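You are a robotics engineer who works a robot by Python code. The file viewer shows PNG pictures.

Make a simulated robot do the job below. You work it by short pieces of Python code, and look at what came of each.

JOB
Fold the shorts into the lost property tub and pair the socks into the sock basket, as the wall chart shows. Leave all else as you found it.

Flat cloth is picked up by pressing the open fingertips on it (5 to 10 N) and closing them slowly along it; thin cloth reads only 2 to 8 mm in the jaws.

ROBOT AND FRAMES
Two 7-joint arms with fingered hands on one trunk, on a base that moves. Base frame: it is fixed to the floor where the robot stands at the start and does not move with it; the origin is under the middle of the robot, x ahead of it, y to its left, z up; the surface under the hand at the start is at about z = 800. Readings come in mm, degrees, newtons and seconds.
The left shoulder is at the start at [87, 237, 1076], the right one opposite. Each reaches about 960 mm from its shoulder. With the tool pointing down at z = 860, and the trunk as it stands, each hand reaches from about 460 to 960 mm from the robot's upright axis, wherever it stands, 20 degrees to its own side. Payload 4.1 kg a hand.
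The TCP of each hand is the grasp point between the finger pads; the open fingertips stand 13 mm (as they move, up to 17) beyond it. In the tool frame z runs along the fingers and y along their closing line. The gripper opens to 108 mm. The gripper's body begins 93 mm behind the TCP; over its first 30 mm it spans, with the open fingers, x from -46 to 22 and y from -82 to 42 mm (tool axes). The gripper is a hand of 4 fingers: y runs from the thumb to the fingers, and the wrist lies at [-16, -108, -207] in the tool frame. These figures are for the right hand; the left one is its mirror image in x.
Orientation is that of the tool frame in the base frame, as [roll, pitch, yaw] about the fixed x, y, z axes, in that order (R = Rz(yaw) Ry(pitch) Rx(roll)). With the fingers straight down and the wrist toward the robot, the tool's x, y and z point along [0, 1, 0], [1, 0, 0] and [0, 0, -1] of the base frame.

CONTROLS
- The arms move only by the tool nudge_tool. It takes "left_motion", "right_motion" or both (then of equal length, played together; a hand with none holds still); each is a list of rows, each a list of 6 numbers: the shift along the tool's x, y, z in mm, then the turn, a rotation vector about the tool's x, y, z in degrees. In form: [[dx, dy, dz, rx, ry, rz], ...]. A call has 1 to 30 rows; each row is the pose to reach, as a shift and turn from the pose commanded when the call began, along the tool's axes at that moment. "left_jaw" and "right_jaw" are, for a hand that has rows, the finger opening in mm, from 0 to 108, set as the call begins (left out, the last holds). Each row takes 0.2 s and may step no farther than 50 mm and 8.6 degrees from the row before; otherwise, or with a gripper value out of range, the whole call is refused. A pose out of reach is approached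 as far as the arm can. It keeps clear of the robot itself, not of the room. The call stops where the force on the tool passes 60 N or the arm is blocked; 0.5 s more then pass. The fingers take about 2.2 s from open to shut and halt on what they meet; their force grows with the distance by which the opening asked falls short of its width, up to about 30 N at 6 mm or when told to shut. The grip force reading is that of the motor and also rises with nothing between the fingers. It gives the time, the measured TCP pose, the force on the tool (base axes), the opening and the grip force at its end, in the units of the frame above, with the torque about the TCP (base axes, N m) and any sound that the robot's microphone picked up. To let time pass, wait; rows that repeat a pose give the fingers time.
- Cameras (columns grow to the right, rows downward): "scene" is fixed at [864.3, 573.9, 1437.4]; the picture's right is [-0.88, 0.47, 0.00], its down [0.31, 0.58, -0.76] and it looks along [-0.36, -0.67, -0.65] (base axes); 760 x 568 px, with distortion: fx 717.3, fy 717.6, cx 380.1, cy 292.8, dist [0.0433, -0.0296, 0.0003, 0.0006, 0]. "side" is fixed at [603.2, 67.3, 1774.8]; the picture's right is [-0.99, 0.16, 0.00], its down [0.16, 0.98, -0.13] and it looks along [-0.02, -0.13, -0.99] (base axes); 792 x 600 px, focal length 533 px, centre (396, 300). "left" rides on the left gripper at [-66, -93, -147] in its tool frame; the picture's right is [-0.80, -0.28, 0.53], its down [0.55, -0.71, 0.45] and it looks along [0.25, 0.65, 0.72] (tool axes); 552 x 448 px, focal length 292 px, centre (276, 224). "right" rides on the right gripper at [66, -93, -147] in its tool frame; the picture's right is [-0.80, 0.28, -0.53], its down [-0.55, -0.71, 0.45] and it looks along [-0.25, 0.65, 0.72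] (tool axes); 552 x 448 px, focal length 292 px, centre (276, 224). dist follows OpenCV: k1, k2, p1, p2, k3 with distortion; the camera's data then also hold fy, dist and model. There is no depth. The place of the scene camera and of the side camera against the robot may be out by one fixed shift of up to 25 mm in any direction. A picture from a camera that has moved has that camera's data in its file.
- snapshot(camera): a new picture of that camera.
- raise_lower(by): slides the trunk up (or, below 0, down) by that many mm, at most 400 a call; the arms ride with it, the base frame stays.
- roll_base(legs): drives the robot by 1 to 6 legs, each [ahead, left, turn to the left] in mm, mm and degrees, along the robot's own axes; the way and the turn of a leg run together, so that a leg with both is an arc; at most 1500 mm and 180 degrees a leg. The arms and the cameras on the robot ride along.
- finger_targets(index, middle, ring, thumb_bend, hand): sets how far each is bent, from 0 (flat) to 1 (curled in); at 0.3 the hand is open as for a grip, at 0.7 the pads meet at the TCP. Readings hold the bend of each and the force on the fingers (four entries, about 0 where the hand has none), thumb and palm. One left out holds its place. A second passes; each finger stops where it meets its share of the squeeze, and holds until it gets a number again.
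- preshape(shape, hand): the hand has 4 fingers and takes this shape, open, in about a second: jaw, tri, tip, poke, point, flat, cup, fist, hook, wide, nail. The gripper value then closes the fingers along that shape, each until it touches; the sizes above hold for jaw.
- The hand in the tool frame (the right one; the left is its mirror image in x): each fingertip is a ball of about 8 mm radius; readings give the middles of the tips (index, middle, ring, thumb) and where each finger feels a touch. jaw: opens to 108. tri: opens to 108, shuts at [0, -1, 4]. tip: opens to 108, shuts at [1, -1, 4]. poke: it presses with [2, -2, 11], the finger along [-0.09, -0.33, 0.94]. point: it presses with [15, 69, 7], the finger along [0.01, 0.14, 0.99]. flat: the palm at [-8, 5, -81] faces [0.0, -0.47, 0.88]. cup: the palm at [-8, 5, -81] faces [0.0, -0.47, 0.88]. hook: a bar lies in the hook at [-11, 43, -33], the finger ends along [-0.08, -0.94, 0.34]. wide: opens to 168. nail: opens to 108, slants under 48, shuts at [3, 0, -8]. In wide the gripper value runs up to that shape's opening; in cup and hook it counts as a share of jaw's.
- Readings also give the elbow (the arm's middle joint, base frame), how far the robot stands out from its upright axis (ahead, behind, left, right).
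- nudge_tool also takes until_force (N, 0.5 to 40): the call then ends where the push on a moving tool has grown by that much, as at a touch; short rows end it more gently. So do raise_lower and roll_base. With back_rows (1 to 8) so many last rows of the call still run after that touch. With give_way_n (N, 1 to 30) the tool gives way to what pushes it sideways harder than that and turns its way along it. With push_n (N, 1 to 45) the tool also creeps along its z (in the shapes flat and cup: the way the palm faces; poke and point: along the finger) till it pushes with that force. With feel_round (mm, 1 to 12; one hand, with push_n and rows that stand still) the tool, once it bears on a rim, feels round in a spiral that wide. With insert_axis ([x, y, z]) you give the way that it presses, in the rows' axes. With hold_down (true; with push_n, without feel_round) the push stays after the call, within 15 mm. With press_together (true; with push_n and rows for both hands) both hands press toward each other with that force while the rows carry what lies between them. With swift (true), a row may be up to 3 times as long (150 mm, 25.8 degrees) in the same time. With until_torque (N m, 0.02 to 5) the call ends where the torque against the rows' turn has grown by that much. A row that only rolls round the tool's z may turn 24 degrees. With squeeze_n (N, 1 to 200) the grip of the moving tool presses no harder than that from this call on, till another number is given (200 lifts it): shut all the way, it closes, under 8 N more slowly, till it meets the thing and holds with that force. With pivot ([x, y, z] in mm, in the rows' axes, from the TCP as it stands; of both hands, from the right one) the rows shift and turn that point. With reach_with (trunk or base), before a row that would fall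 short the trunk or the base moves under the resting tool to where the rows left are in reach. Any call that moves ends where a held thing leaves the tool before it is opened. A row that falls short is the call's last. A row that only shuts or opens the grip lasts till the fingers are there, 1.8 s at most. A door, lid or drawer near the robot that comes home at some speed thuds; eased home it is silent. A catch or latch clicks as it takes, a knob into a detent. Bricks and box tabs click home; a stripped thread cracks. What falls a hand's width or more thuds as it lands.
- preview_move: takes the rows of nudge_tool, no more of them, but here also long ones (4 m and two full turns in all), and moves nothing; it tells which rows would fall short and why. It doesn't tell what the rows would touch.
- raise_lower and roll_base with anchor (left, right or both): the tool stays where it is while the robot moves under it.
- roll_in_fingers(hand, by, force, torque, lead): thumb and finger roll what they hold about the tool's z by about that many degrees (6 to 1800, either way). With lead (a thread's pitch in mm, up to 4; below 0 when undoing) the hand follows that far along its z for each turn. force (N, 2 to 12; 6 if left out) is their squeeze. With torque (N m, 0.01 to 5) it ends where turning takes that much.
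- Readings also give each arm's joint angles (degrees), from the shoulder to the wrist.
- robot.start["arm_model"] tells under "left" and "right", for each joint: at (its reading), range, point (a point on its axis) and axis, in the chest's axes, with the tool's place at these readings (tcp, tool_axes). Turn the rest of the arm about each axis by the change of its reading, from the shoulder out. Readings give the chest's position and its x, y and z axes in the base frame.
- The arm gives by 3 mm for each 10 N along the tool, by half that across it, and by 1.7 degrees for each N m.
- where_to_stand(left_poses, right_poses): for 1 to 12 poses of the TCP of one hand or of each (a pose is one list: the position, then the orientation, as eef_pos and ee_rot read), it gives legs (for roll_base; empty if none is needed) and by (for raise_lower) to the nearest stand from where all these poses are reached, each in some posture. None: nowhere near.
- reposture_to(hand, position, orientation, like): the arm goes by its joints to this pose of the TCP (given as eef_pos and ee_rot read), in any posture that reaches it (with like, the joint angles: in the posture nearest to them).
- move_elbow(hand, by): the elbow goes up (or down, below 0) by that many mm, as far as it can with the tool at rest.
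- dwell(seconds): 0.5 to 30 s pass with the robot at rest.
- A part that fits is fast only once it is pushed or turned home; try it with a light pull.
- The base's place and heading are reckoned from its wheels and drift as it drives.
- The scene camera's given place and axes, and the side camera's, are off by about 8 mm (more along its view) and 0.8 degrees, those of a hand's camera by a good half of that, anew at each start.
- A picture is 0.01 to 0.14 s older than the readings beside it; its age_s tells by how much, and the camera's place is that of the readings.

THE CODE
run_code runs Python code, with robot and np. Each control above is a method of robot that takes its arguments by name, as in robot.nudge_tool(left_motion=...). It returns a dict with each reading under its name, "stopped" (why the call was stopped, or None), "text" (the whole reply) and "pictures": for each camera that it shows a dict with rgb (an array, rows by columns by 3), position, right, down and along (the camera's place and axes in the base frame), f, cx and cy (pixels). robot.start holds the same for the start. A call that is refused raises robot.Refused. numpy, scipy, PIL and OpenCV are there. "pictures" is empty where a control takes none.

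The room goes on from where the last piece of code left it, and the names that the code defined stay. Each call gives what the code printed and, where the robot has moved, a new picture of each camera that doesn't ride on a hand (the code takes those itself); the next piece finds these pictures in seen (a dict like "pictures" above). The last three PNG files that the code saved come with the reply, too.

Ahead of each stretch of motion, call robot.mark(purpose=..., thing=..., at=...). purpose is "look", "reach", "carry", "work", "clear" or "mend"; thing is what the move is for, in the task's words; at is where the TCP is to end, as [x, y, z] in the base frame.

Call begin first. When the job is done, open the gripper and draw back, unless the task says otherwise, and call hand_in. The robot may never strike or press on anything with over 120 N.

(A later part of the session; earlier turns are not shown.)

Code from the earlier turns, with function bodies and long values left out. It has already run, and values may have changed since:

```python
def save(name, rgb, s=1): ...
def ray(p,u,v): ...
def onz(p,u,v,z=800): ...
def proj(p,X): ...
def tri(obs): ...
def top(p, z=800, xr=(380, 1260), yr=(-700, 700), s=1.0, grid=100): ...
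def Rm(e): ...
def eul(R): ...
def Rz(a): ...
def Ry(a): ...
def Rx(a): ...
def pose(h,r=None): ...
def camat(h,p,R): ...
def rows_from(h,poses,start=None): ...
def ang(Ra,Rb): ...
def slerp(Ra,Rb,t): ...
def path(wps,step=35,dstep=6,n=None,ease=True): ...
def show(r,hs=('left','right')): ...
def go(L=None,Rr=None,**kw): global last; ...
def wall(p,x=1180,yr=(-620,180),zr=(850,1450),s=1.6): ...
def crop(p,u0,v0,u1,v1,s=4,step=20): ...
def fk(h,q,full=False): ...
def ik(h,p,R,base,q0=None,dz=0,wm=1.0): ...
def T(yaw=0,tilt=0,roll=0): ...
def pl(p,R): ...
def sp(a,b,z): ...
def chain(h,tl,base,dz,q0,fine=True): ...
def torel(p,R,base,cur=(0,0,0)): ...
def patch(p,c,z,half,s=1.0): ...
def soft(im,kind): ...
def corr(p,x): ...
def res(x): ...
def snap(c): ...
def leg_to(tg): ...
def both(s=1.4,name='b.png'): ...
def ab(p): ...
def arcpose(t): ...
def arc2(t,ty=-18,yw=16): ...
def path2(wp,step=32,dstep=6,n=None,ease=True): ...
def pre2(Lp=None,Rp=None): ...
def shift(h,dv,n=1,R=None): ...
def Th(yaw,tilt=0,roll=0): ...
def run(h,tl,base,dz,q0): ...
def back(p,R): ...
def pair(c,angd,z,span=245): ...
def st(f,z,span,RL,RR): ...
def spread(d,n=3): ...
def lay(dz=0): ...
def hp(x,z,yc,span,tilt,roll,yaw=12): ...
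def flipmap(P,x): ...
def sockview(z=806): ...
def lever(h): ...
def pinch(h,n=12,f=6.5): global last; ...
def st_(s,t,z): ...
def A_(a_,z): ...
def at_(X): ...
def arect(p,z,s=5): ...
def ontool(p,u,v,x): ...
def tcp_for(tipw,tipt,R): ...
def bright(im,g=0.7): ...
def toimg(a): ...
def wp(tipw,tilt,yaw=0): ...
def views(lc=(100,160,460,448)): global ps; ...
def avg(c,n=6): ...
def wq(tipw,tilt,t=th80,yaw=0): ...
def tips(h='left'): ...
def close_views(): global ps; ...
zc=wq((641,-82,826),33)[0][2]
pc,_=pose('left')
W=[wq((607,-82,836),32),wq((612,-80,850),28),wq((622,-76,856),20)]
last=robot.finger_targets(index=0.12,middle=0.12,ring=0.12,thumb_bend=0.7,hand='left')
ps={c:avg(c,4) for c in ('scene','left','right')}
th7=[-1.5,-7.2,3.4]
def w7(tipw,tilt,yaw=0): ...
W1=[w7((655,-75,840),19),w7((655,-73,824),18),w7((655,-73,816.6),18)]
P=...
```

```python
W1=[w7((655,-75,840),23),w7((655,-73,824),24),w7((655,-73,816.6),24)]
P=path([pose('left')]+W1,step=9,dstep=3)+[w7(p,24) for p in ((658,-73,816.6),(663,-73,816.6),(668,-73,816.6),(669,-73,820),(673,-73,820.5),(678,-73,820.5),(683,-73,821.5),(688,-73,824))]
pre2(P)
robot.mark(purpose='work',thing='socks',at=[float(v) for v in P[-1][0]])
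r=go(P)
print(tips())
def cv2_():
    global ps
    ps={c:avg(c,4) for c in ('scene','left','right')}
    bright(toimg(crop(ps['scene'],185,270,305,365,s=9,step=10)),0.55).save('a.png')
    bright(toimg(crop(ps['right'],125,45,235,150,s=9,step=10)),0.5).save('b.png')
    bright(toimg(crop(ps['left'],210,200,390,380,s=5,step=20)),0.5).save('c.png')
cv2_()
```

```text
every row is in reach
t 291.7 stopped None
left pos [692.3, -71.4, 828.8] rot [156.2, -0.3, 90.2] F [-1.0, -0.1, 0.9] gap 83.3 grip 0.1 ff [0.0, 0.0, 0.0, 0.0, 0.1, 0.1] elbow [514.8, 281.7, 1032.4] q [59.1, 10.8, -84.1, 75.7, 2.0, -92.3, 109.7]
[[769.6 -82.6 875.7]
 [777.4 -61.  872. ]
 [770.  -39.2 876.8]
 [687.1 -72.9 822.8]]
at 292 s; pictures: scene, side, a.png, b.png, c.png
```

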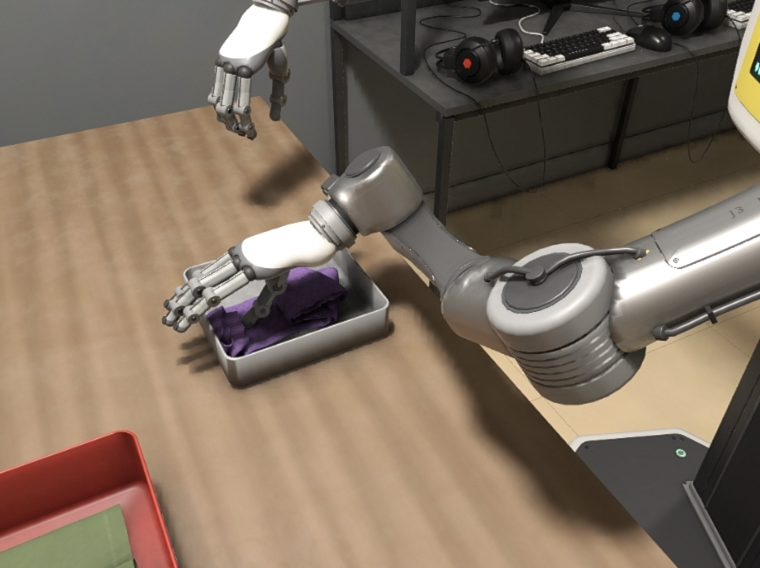

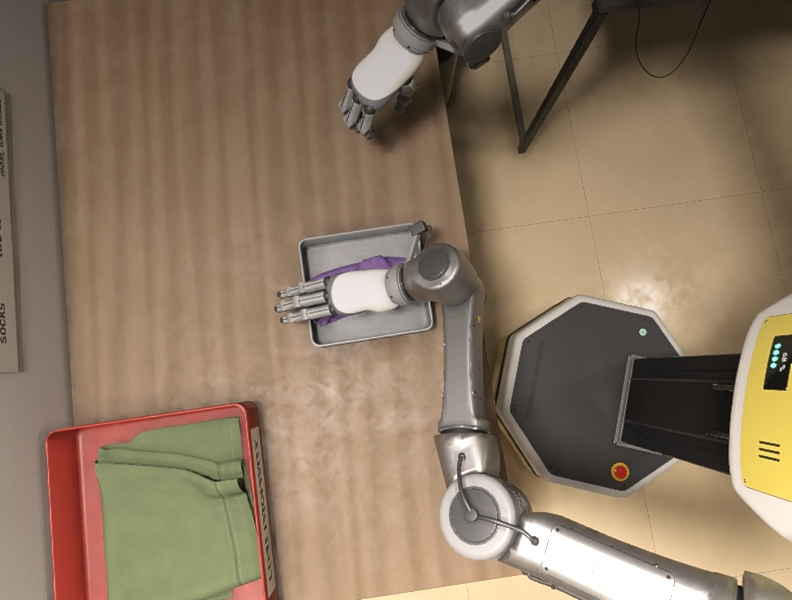

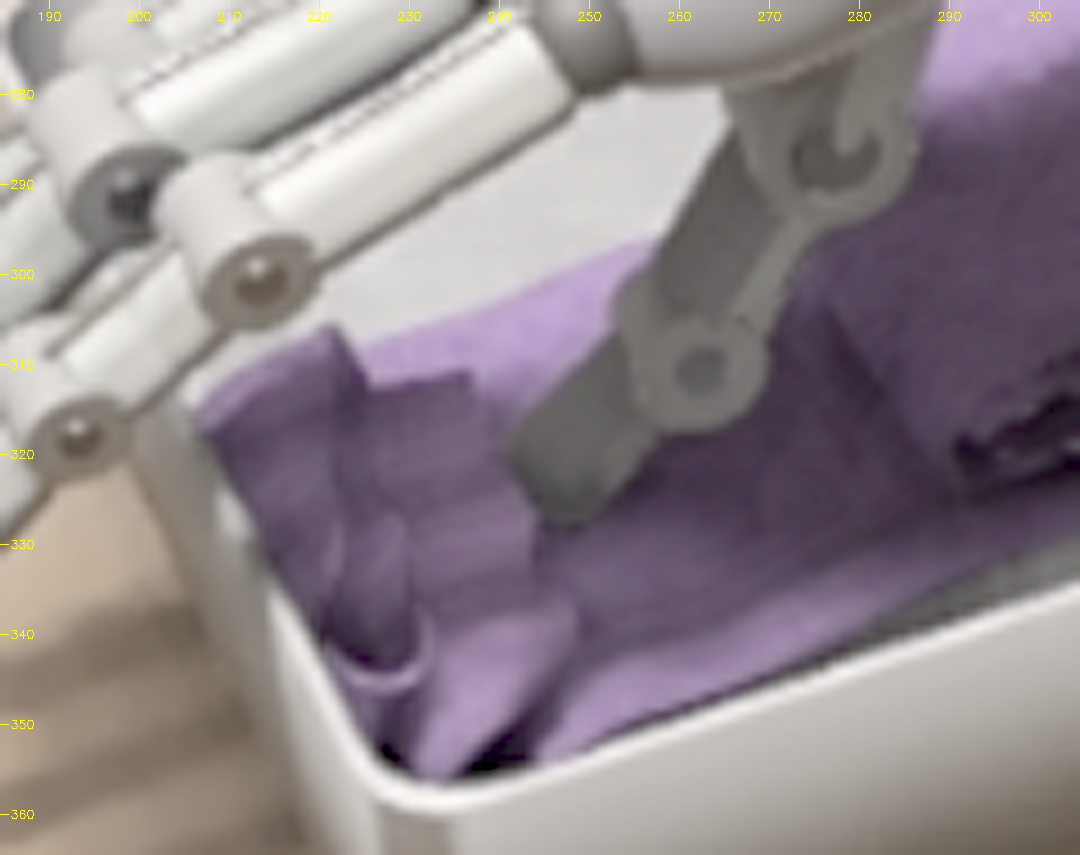

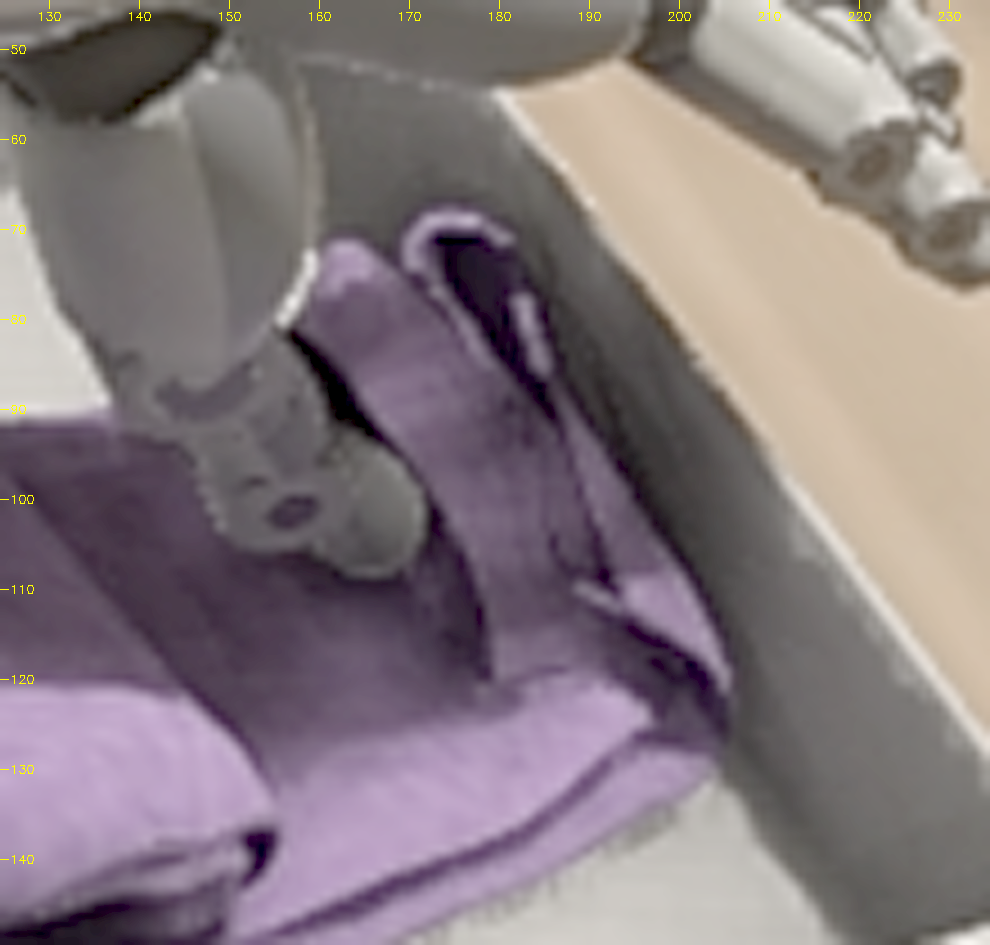

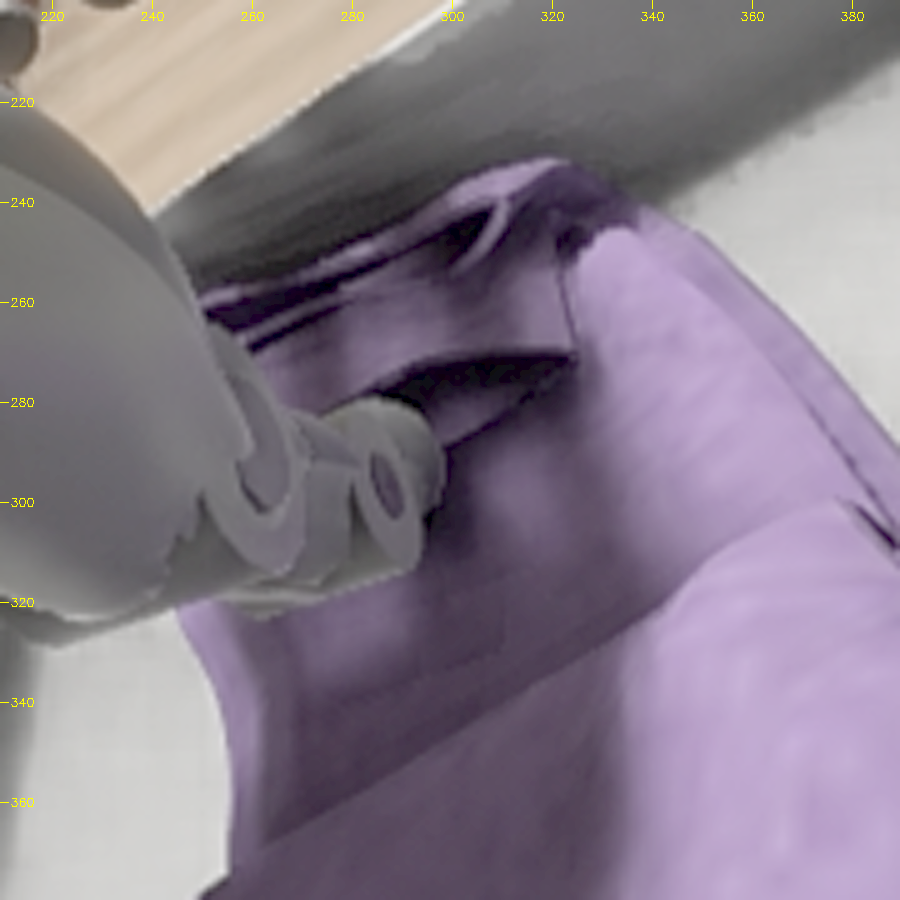

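```python
P=[w7(p,24) for p in ((692,-72,823),(697,-72,824),(701,-72,827),(705,-72,831),(709,-72,835))]
robot.mark(purpose='work',thing='socks',at=[float(v) for v in P[-1][0]])
r=go(P)
print(tips())
cv2_()
```

```text
t 293.0 stopped None
left pos [714.4, -69.4, 841.5] rot [155.8, 0.0, 90.1] F [-0.7, -0.1, 0.1] gap 83.3 grip 0.0 ff [0.1, 0.0, 0.0, 0.0, 0.0, 0.0] elbow [520.6, 283.7, 1042.5] q [60.8, 11.9, -83.7, 74.4, 3.3, -90.2, 109.1]
[[791.3 -80.5 889. ]
 [799.2 -59.  885.2]
 [791.8 -37.1 889.9]
 [709.2 -70.9 835.4]]
at 294 s; pictures: scene, side, a.png, b.png, c.png
```

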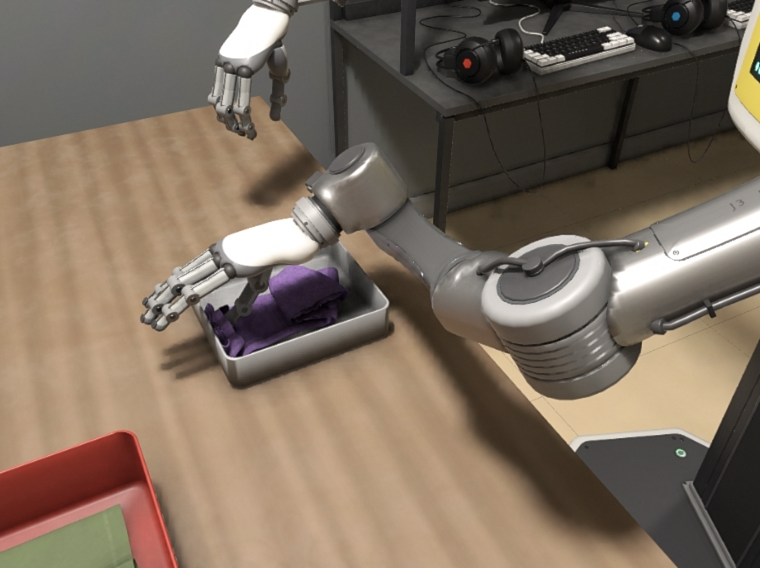

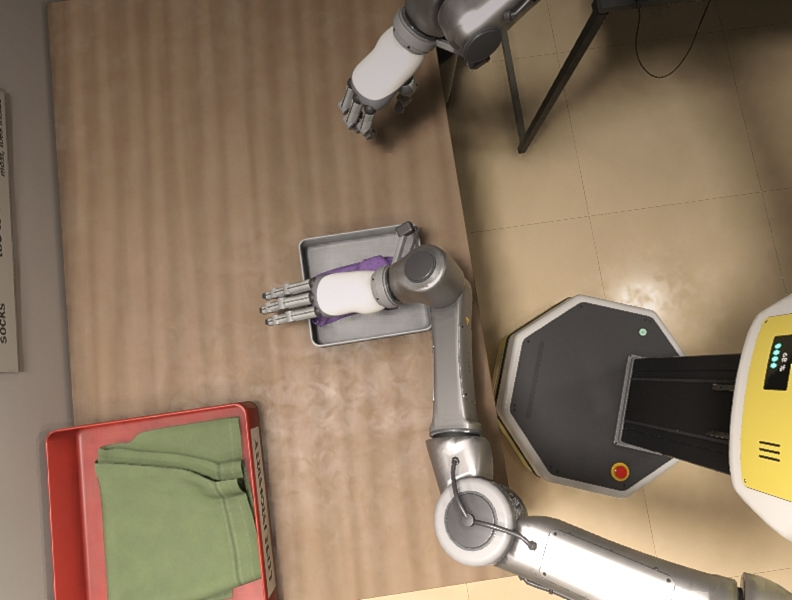

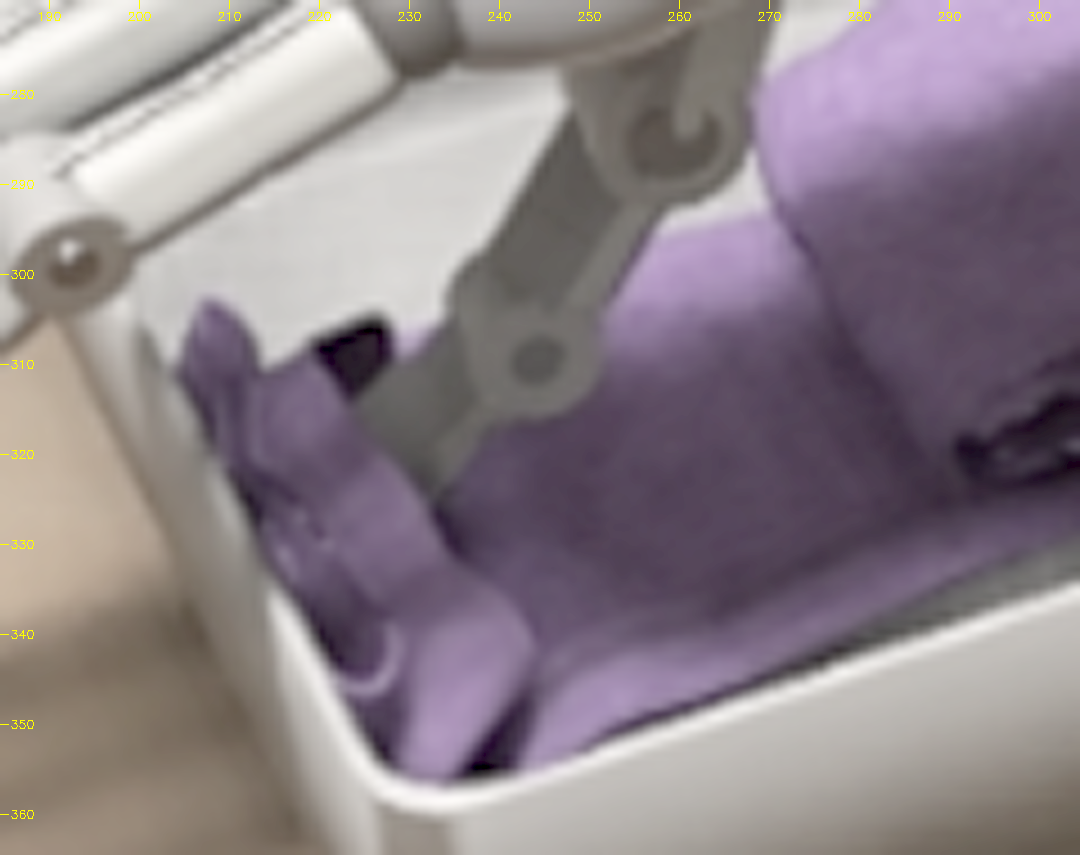

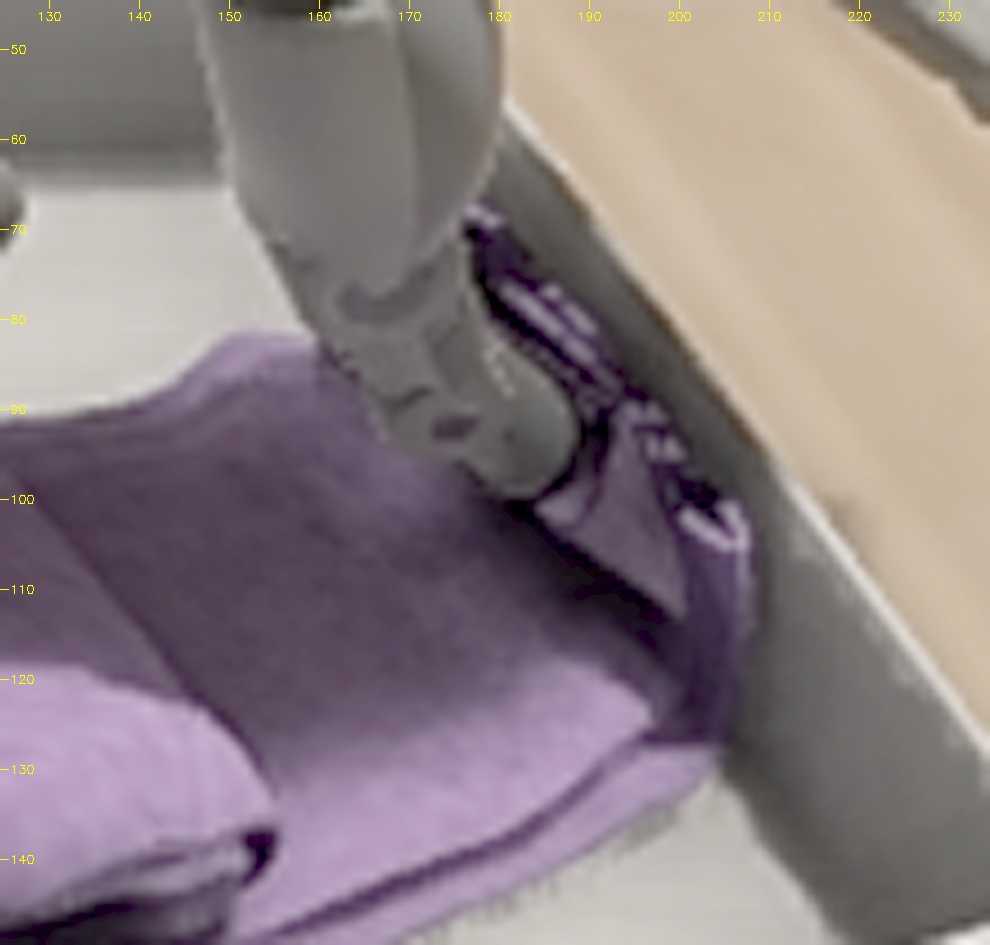

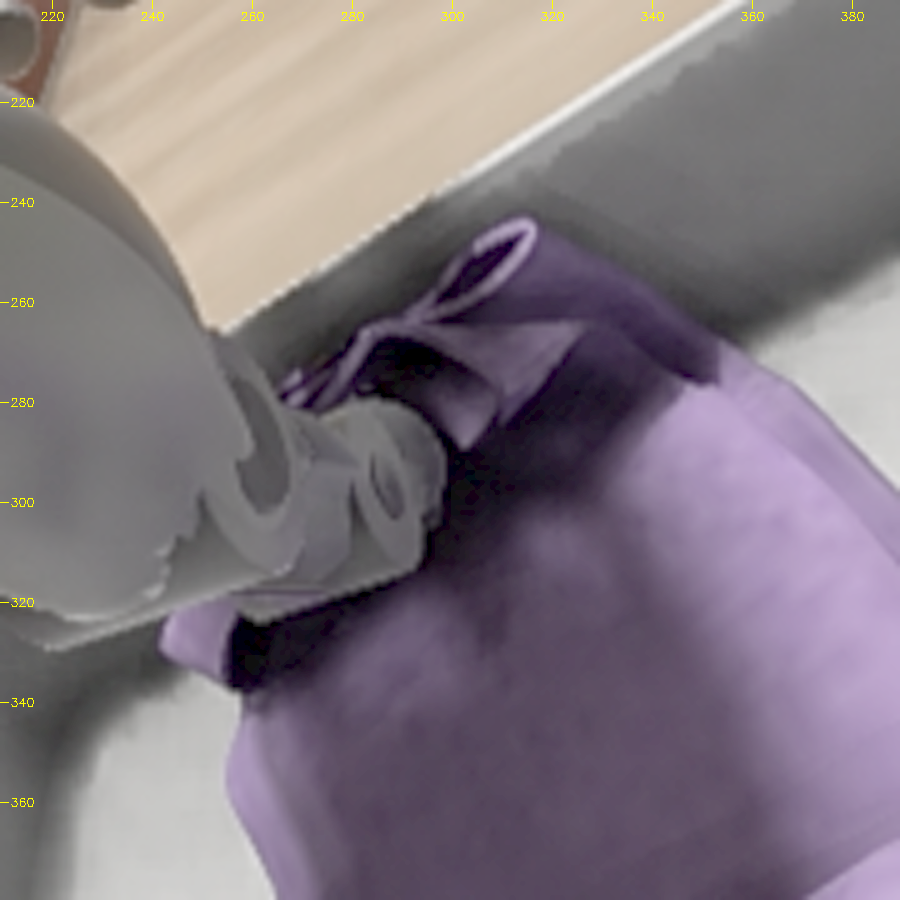

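```python
P=[w7(p,24) for p in ((710,-72,829),(712,-72,824.5),(716,-72,823),(720,-72,823),(722,-72,824),(723,-72,827),(723.7,-72,831),(724.3,-72,835))]
pre2(P)
robot.mark(purpose='work',thing='socks',at=[float(v) for v in P[-1][0]])
r=go(P)
print(tips())
cv2_()
```

```text
every row is in reach
t 295.6 stopped None
left pos [730.0, -71.4, 842.9] rot [156.0, 0.3, 89.5] F [-1.3, 0.4, -0.7] gap 83.7 grip 0.0 ff [0.0, 0.0, 0.1, 0.1, 0.0, 0.0] elbow [526.0, 282.0, 1052.2] q [61.6, 12.2, -84.1, 72.2, 4.3, -87.2, 109.2]
[[807.  -83.  890.2]
 [815.1 -61.6 886.3]
 [807.9 -39.6 890.9]
 [724.8 -72.9 836.9]]
at 296 s; pictures: scene, side, a.png, b.png, c.png
```

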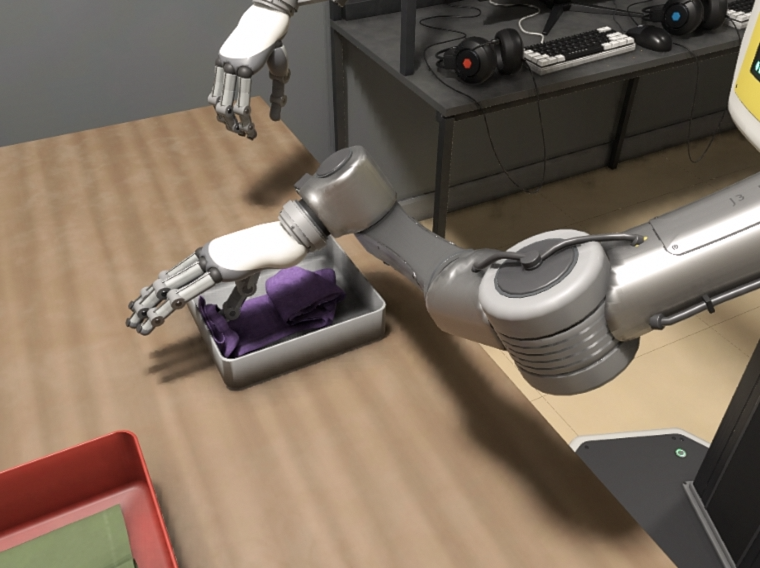

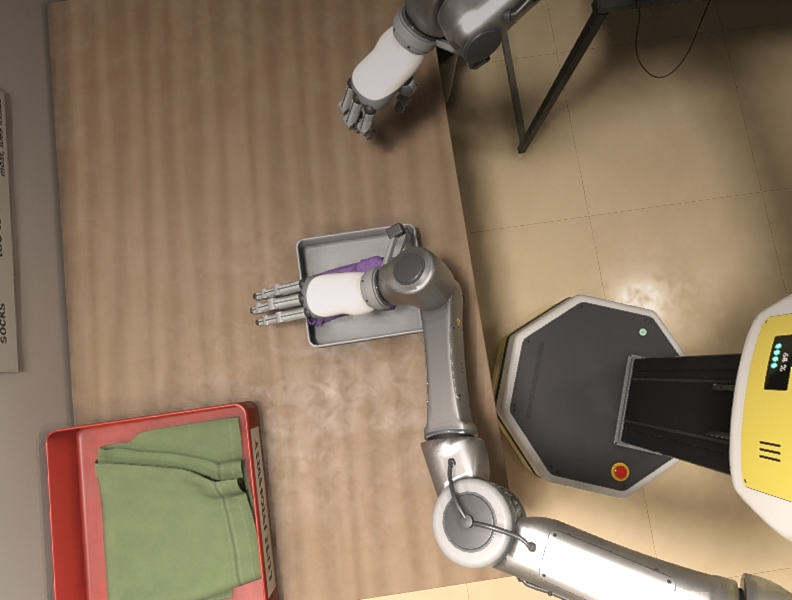

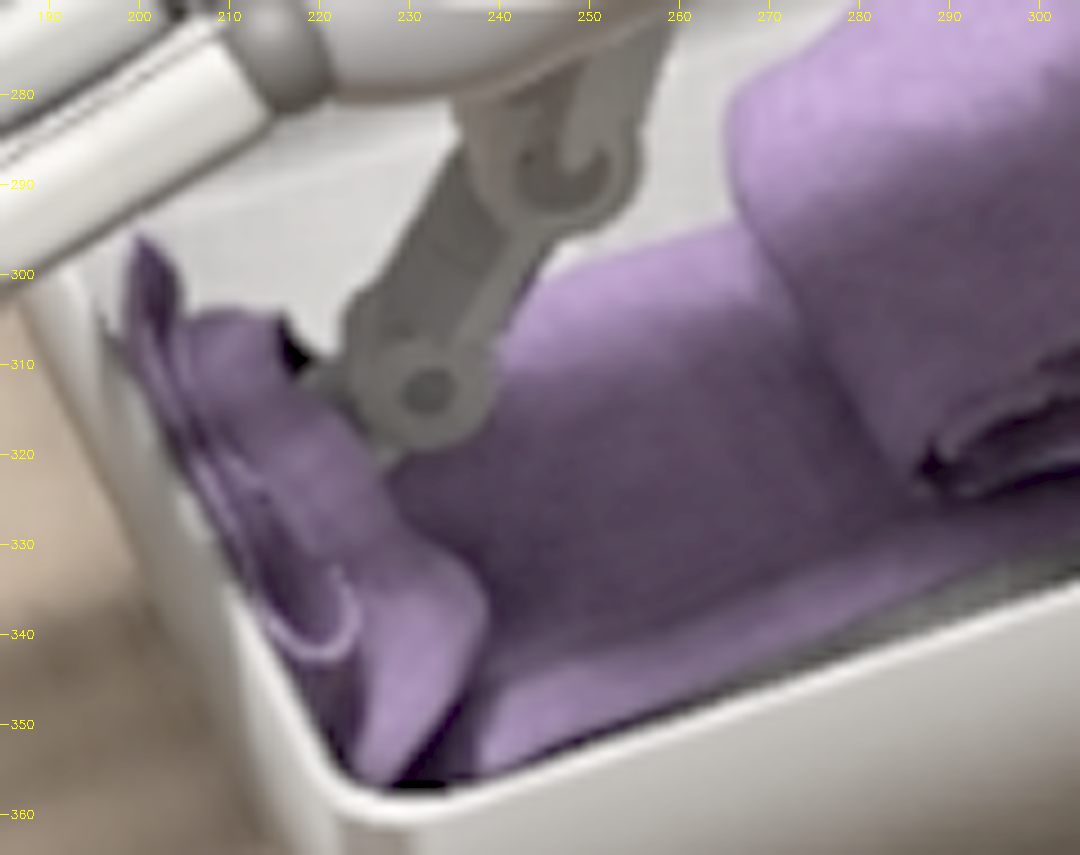

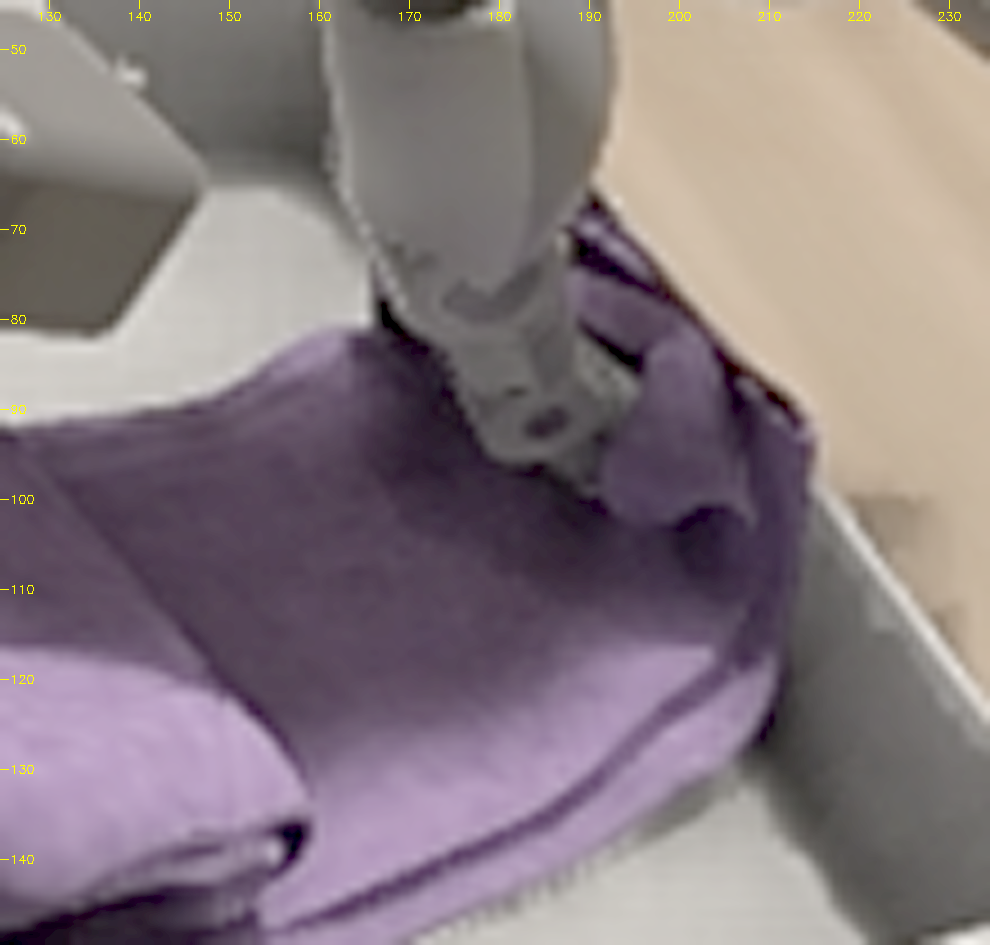

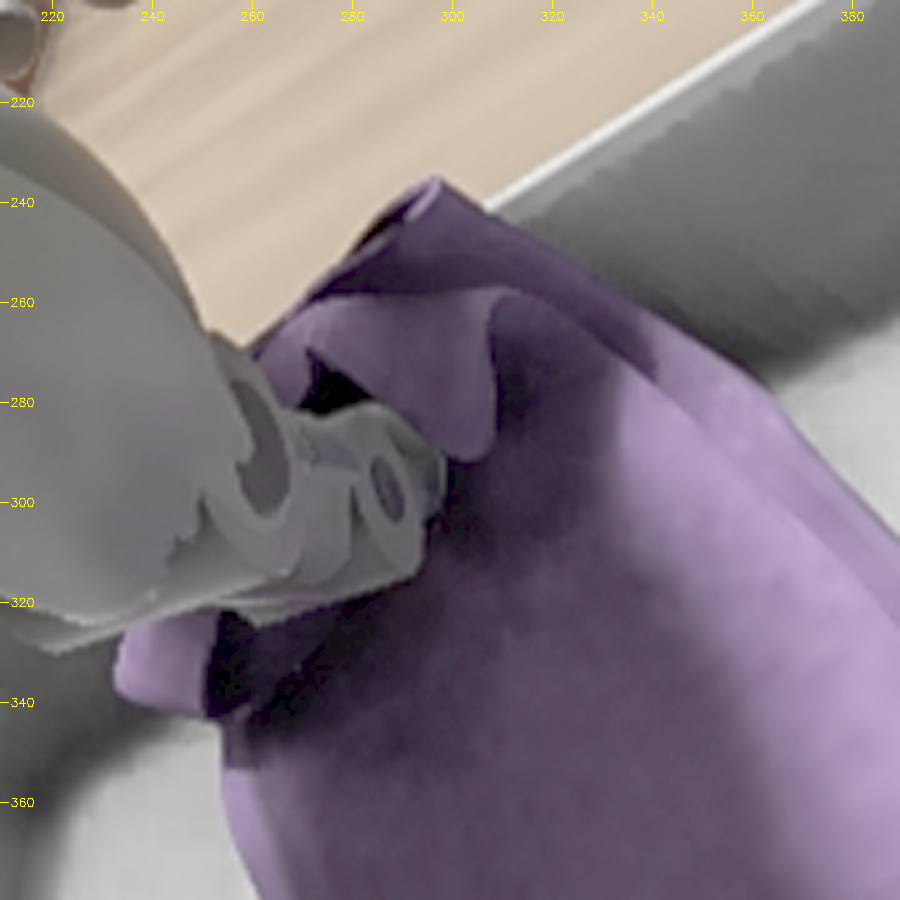

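```python
P=[w7((725,-72,839),25),w7((725.5,-72,843),27),w7((726,-72,847),29),w7((727,-72,851),30.5)]
pre2(P)
robot.mark(purpose='work',thing='socks',at=[float(v) for v in P[-1][0]])
r=go(P)
print(tips())
cv2_()
```

```text
every row is in reach
t 296.9 stopped None
left pos [730.3, -70.9, 857.0] rot [149.7, -0.3, 90.2] F [0.9, -0.6, 0.6] gap 83.7 grip 0.0 ff [0.0, 0.1, 0.1, 0.0, 0.1, 0.0] elbow [522.7, 281.1, 1049.1] q [61.8, 11.7, -86.1, 72.3, -0.7, -90.6, 111.0]
[[801.7 -82.1 912.3]
 [810.  -60.6 909.5]
 [802.1 -38.7 913.5]
 [725.8 -72.4 850.4]]
at 297 s; pictures: scene, side, a.png, b.png, c.png
```

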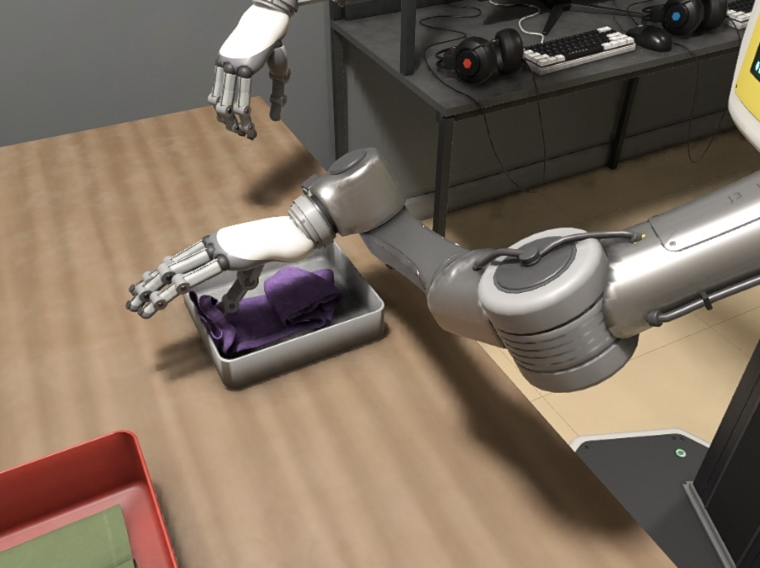

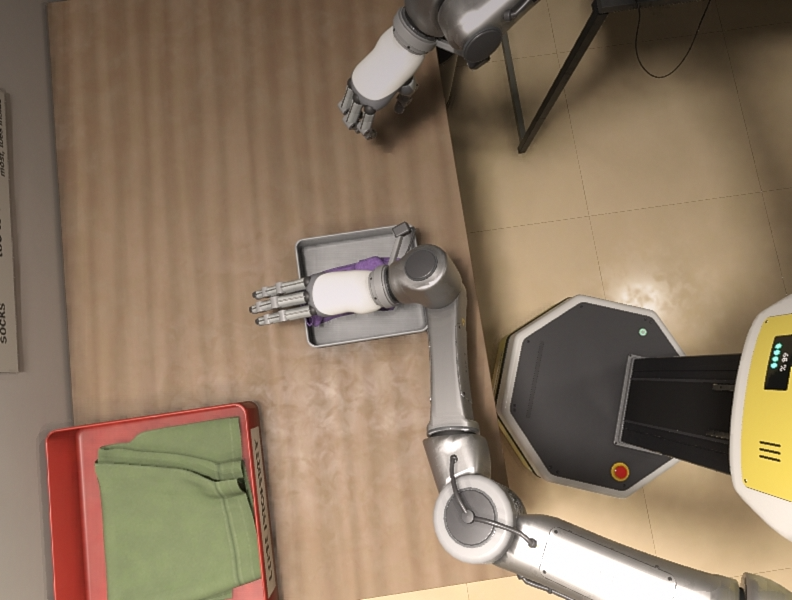

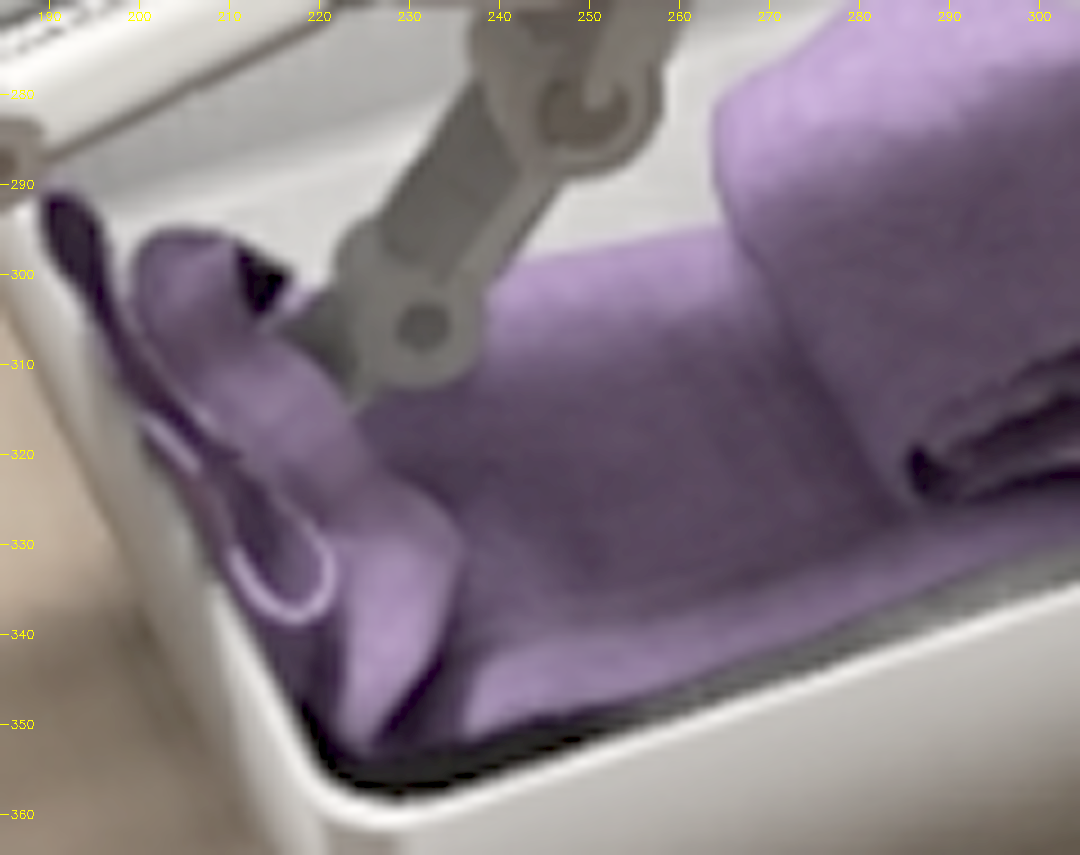

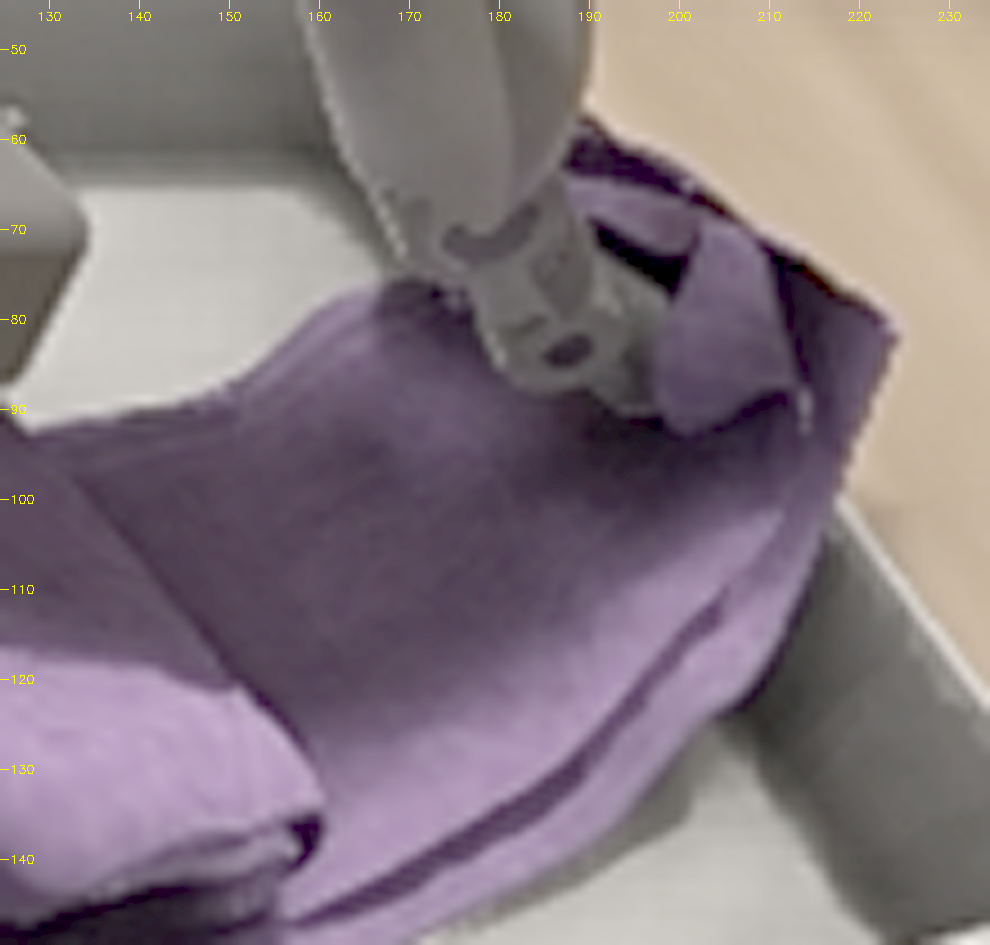

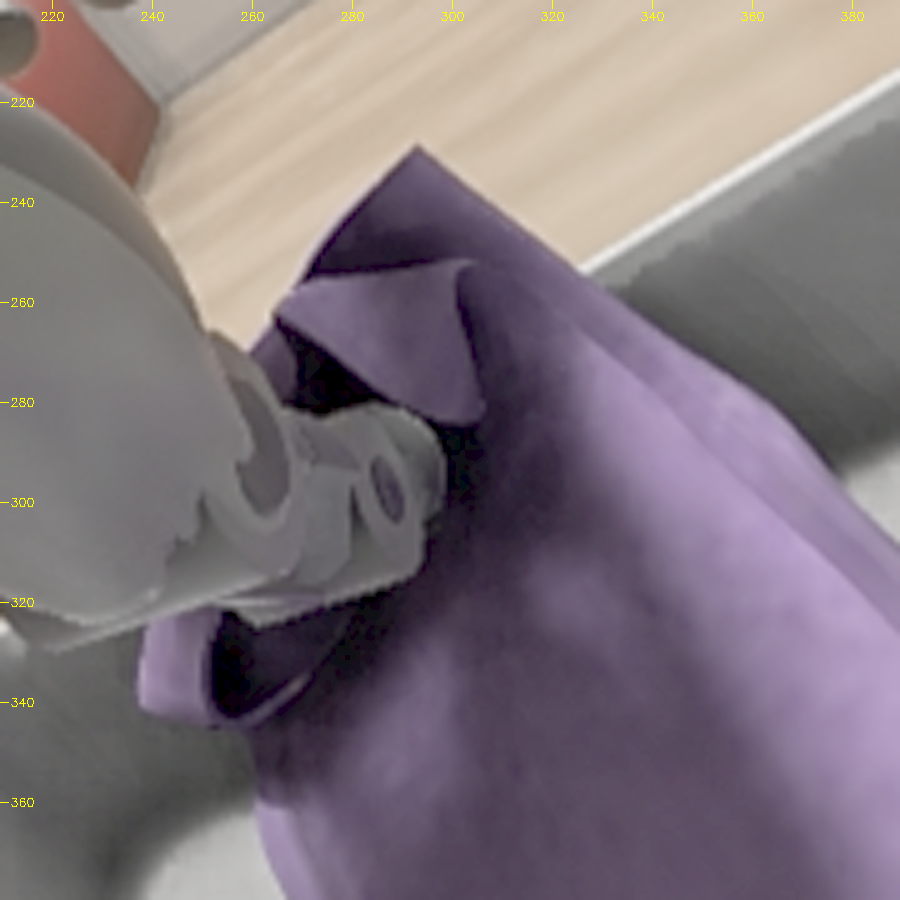

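```python
print('lower right',tri([(ps['left'],293,229),(ps['scene'],191,291),(ps['right'],224,81)]))
print('lower left',tri([(ps['scene'],215,338),(ps['right'],189,57)]))
print('mid edge',tri([(ps['scene'],199,312),(ps['right'],209,71)]))
print('upper lip',tri([(ps['left'],265,262),(ps['right'],203,70)]))
for z in (848,850):
    print(z,'rim',[np.round(onz(ps['left'],u,v,z),1) for u,v in ((340,244),(380,219))],[np.round(onz(ps['right'],u,v,z),1) for u,v in ((222,105),(232,119))],[np.round(onz(ps['scene'],u,v,z),1) for u,v in ((209,337),(214,347))])
print('nose',tri([(ps['scene'],264,283),(ps['right'],159,134)]))
```

```text
lower right (array([743.06561525, -97.38470906, 876.6494576 ]), [0.4, 0.7, 0.4])
lower left (array([740.67445113, -32.55664538, 854.34788266]), [2.0, 2.0])
mid edge (array([744.22568639, -69.49302527, 866.03196556]), [0.0, 0.0])
upper lip (array([723.93007754, -76.46030131, 875.86946844]), [0.3, 0.3])
848 rim [array([ 746.7, -114.7,  848. ]), array([ 746.6, -144.1,  848. ])] [array([ 744.5, -109.9,  848. ]), array([ 743.3, -133.9,  848. ])] [array([743.6, -42.4, 848. ]), array([743.7, -23.7, 848. ])]
850 rim [array([ 742.9, -115.2,  850. ]), array([ 742.8, -143.9,  850. ])] [array([ 742.2, -111.3,  850. ]), array([ 741. , -135.2,  850. ])] [array([744. , -40.3, 850. ]), array([744.1, -21.6, 850. ])]
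nose (array([ 644.10175484, -122.06667431,  833.77824686]), [1.6, 1.6])
at 297 s; pictures: none, as the robot has not moved
```

```python
P=[w7((726.8,-72.4,851.8),27),w7((727.6,-72.4,853),24),w7((728.5,-72.4,854),21)]
pre2(P)
robot.mark(purpose='reach',thing='socks',at=[float(v) for v in P[-1][0]])
r=go(P)
last=robot.finger_targets(index=0.56,middle=0.56,ring=0.56,hand='left')
print(last['left_bend'],last['left_fingertips']); print(tips())
cv2_()
```

```text
every row is in reach
t 298.2 stopped None
left pos [735.1, -71.0, 858.4] rot [159.1, 0.2, 90.3] F [-0.3, 1.0, 0.3] gap 84.0 grip 0.0 ff [0.1, 0.0, 0.1, 0.1, 0.0, 0.0] elbow [529.5, 281.2, 1056.6] q [62.5, 13.0, -80.5, 73.7, 7.4, -88.0, 105.8]
[0.49, 0.48, 0.5, 0.73] [[-8.5, 33.8, 6.4], [10.4, 35.1, 7.1], [28.0, 34.1, 2.8], [-1.1, -9.2, 2.9]]
[[768.9 -79.3 864.7]
 [770.3 -60.4 864.4]
 [767.7 -42.8 868. ]
 [727.5 -72.2 852.5]]
at 300 s; pictures: scene, side, a.png, b.png, c.png
```

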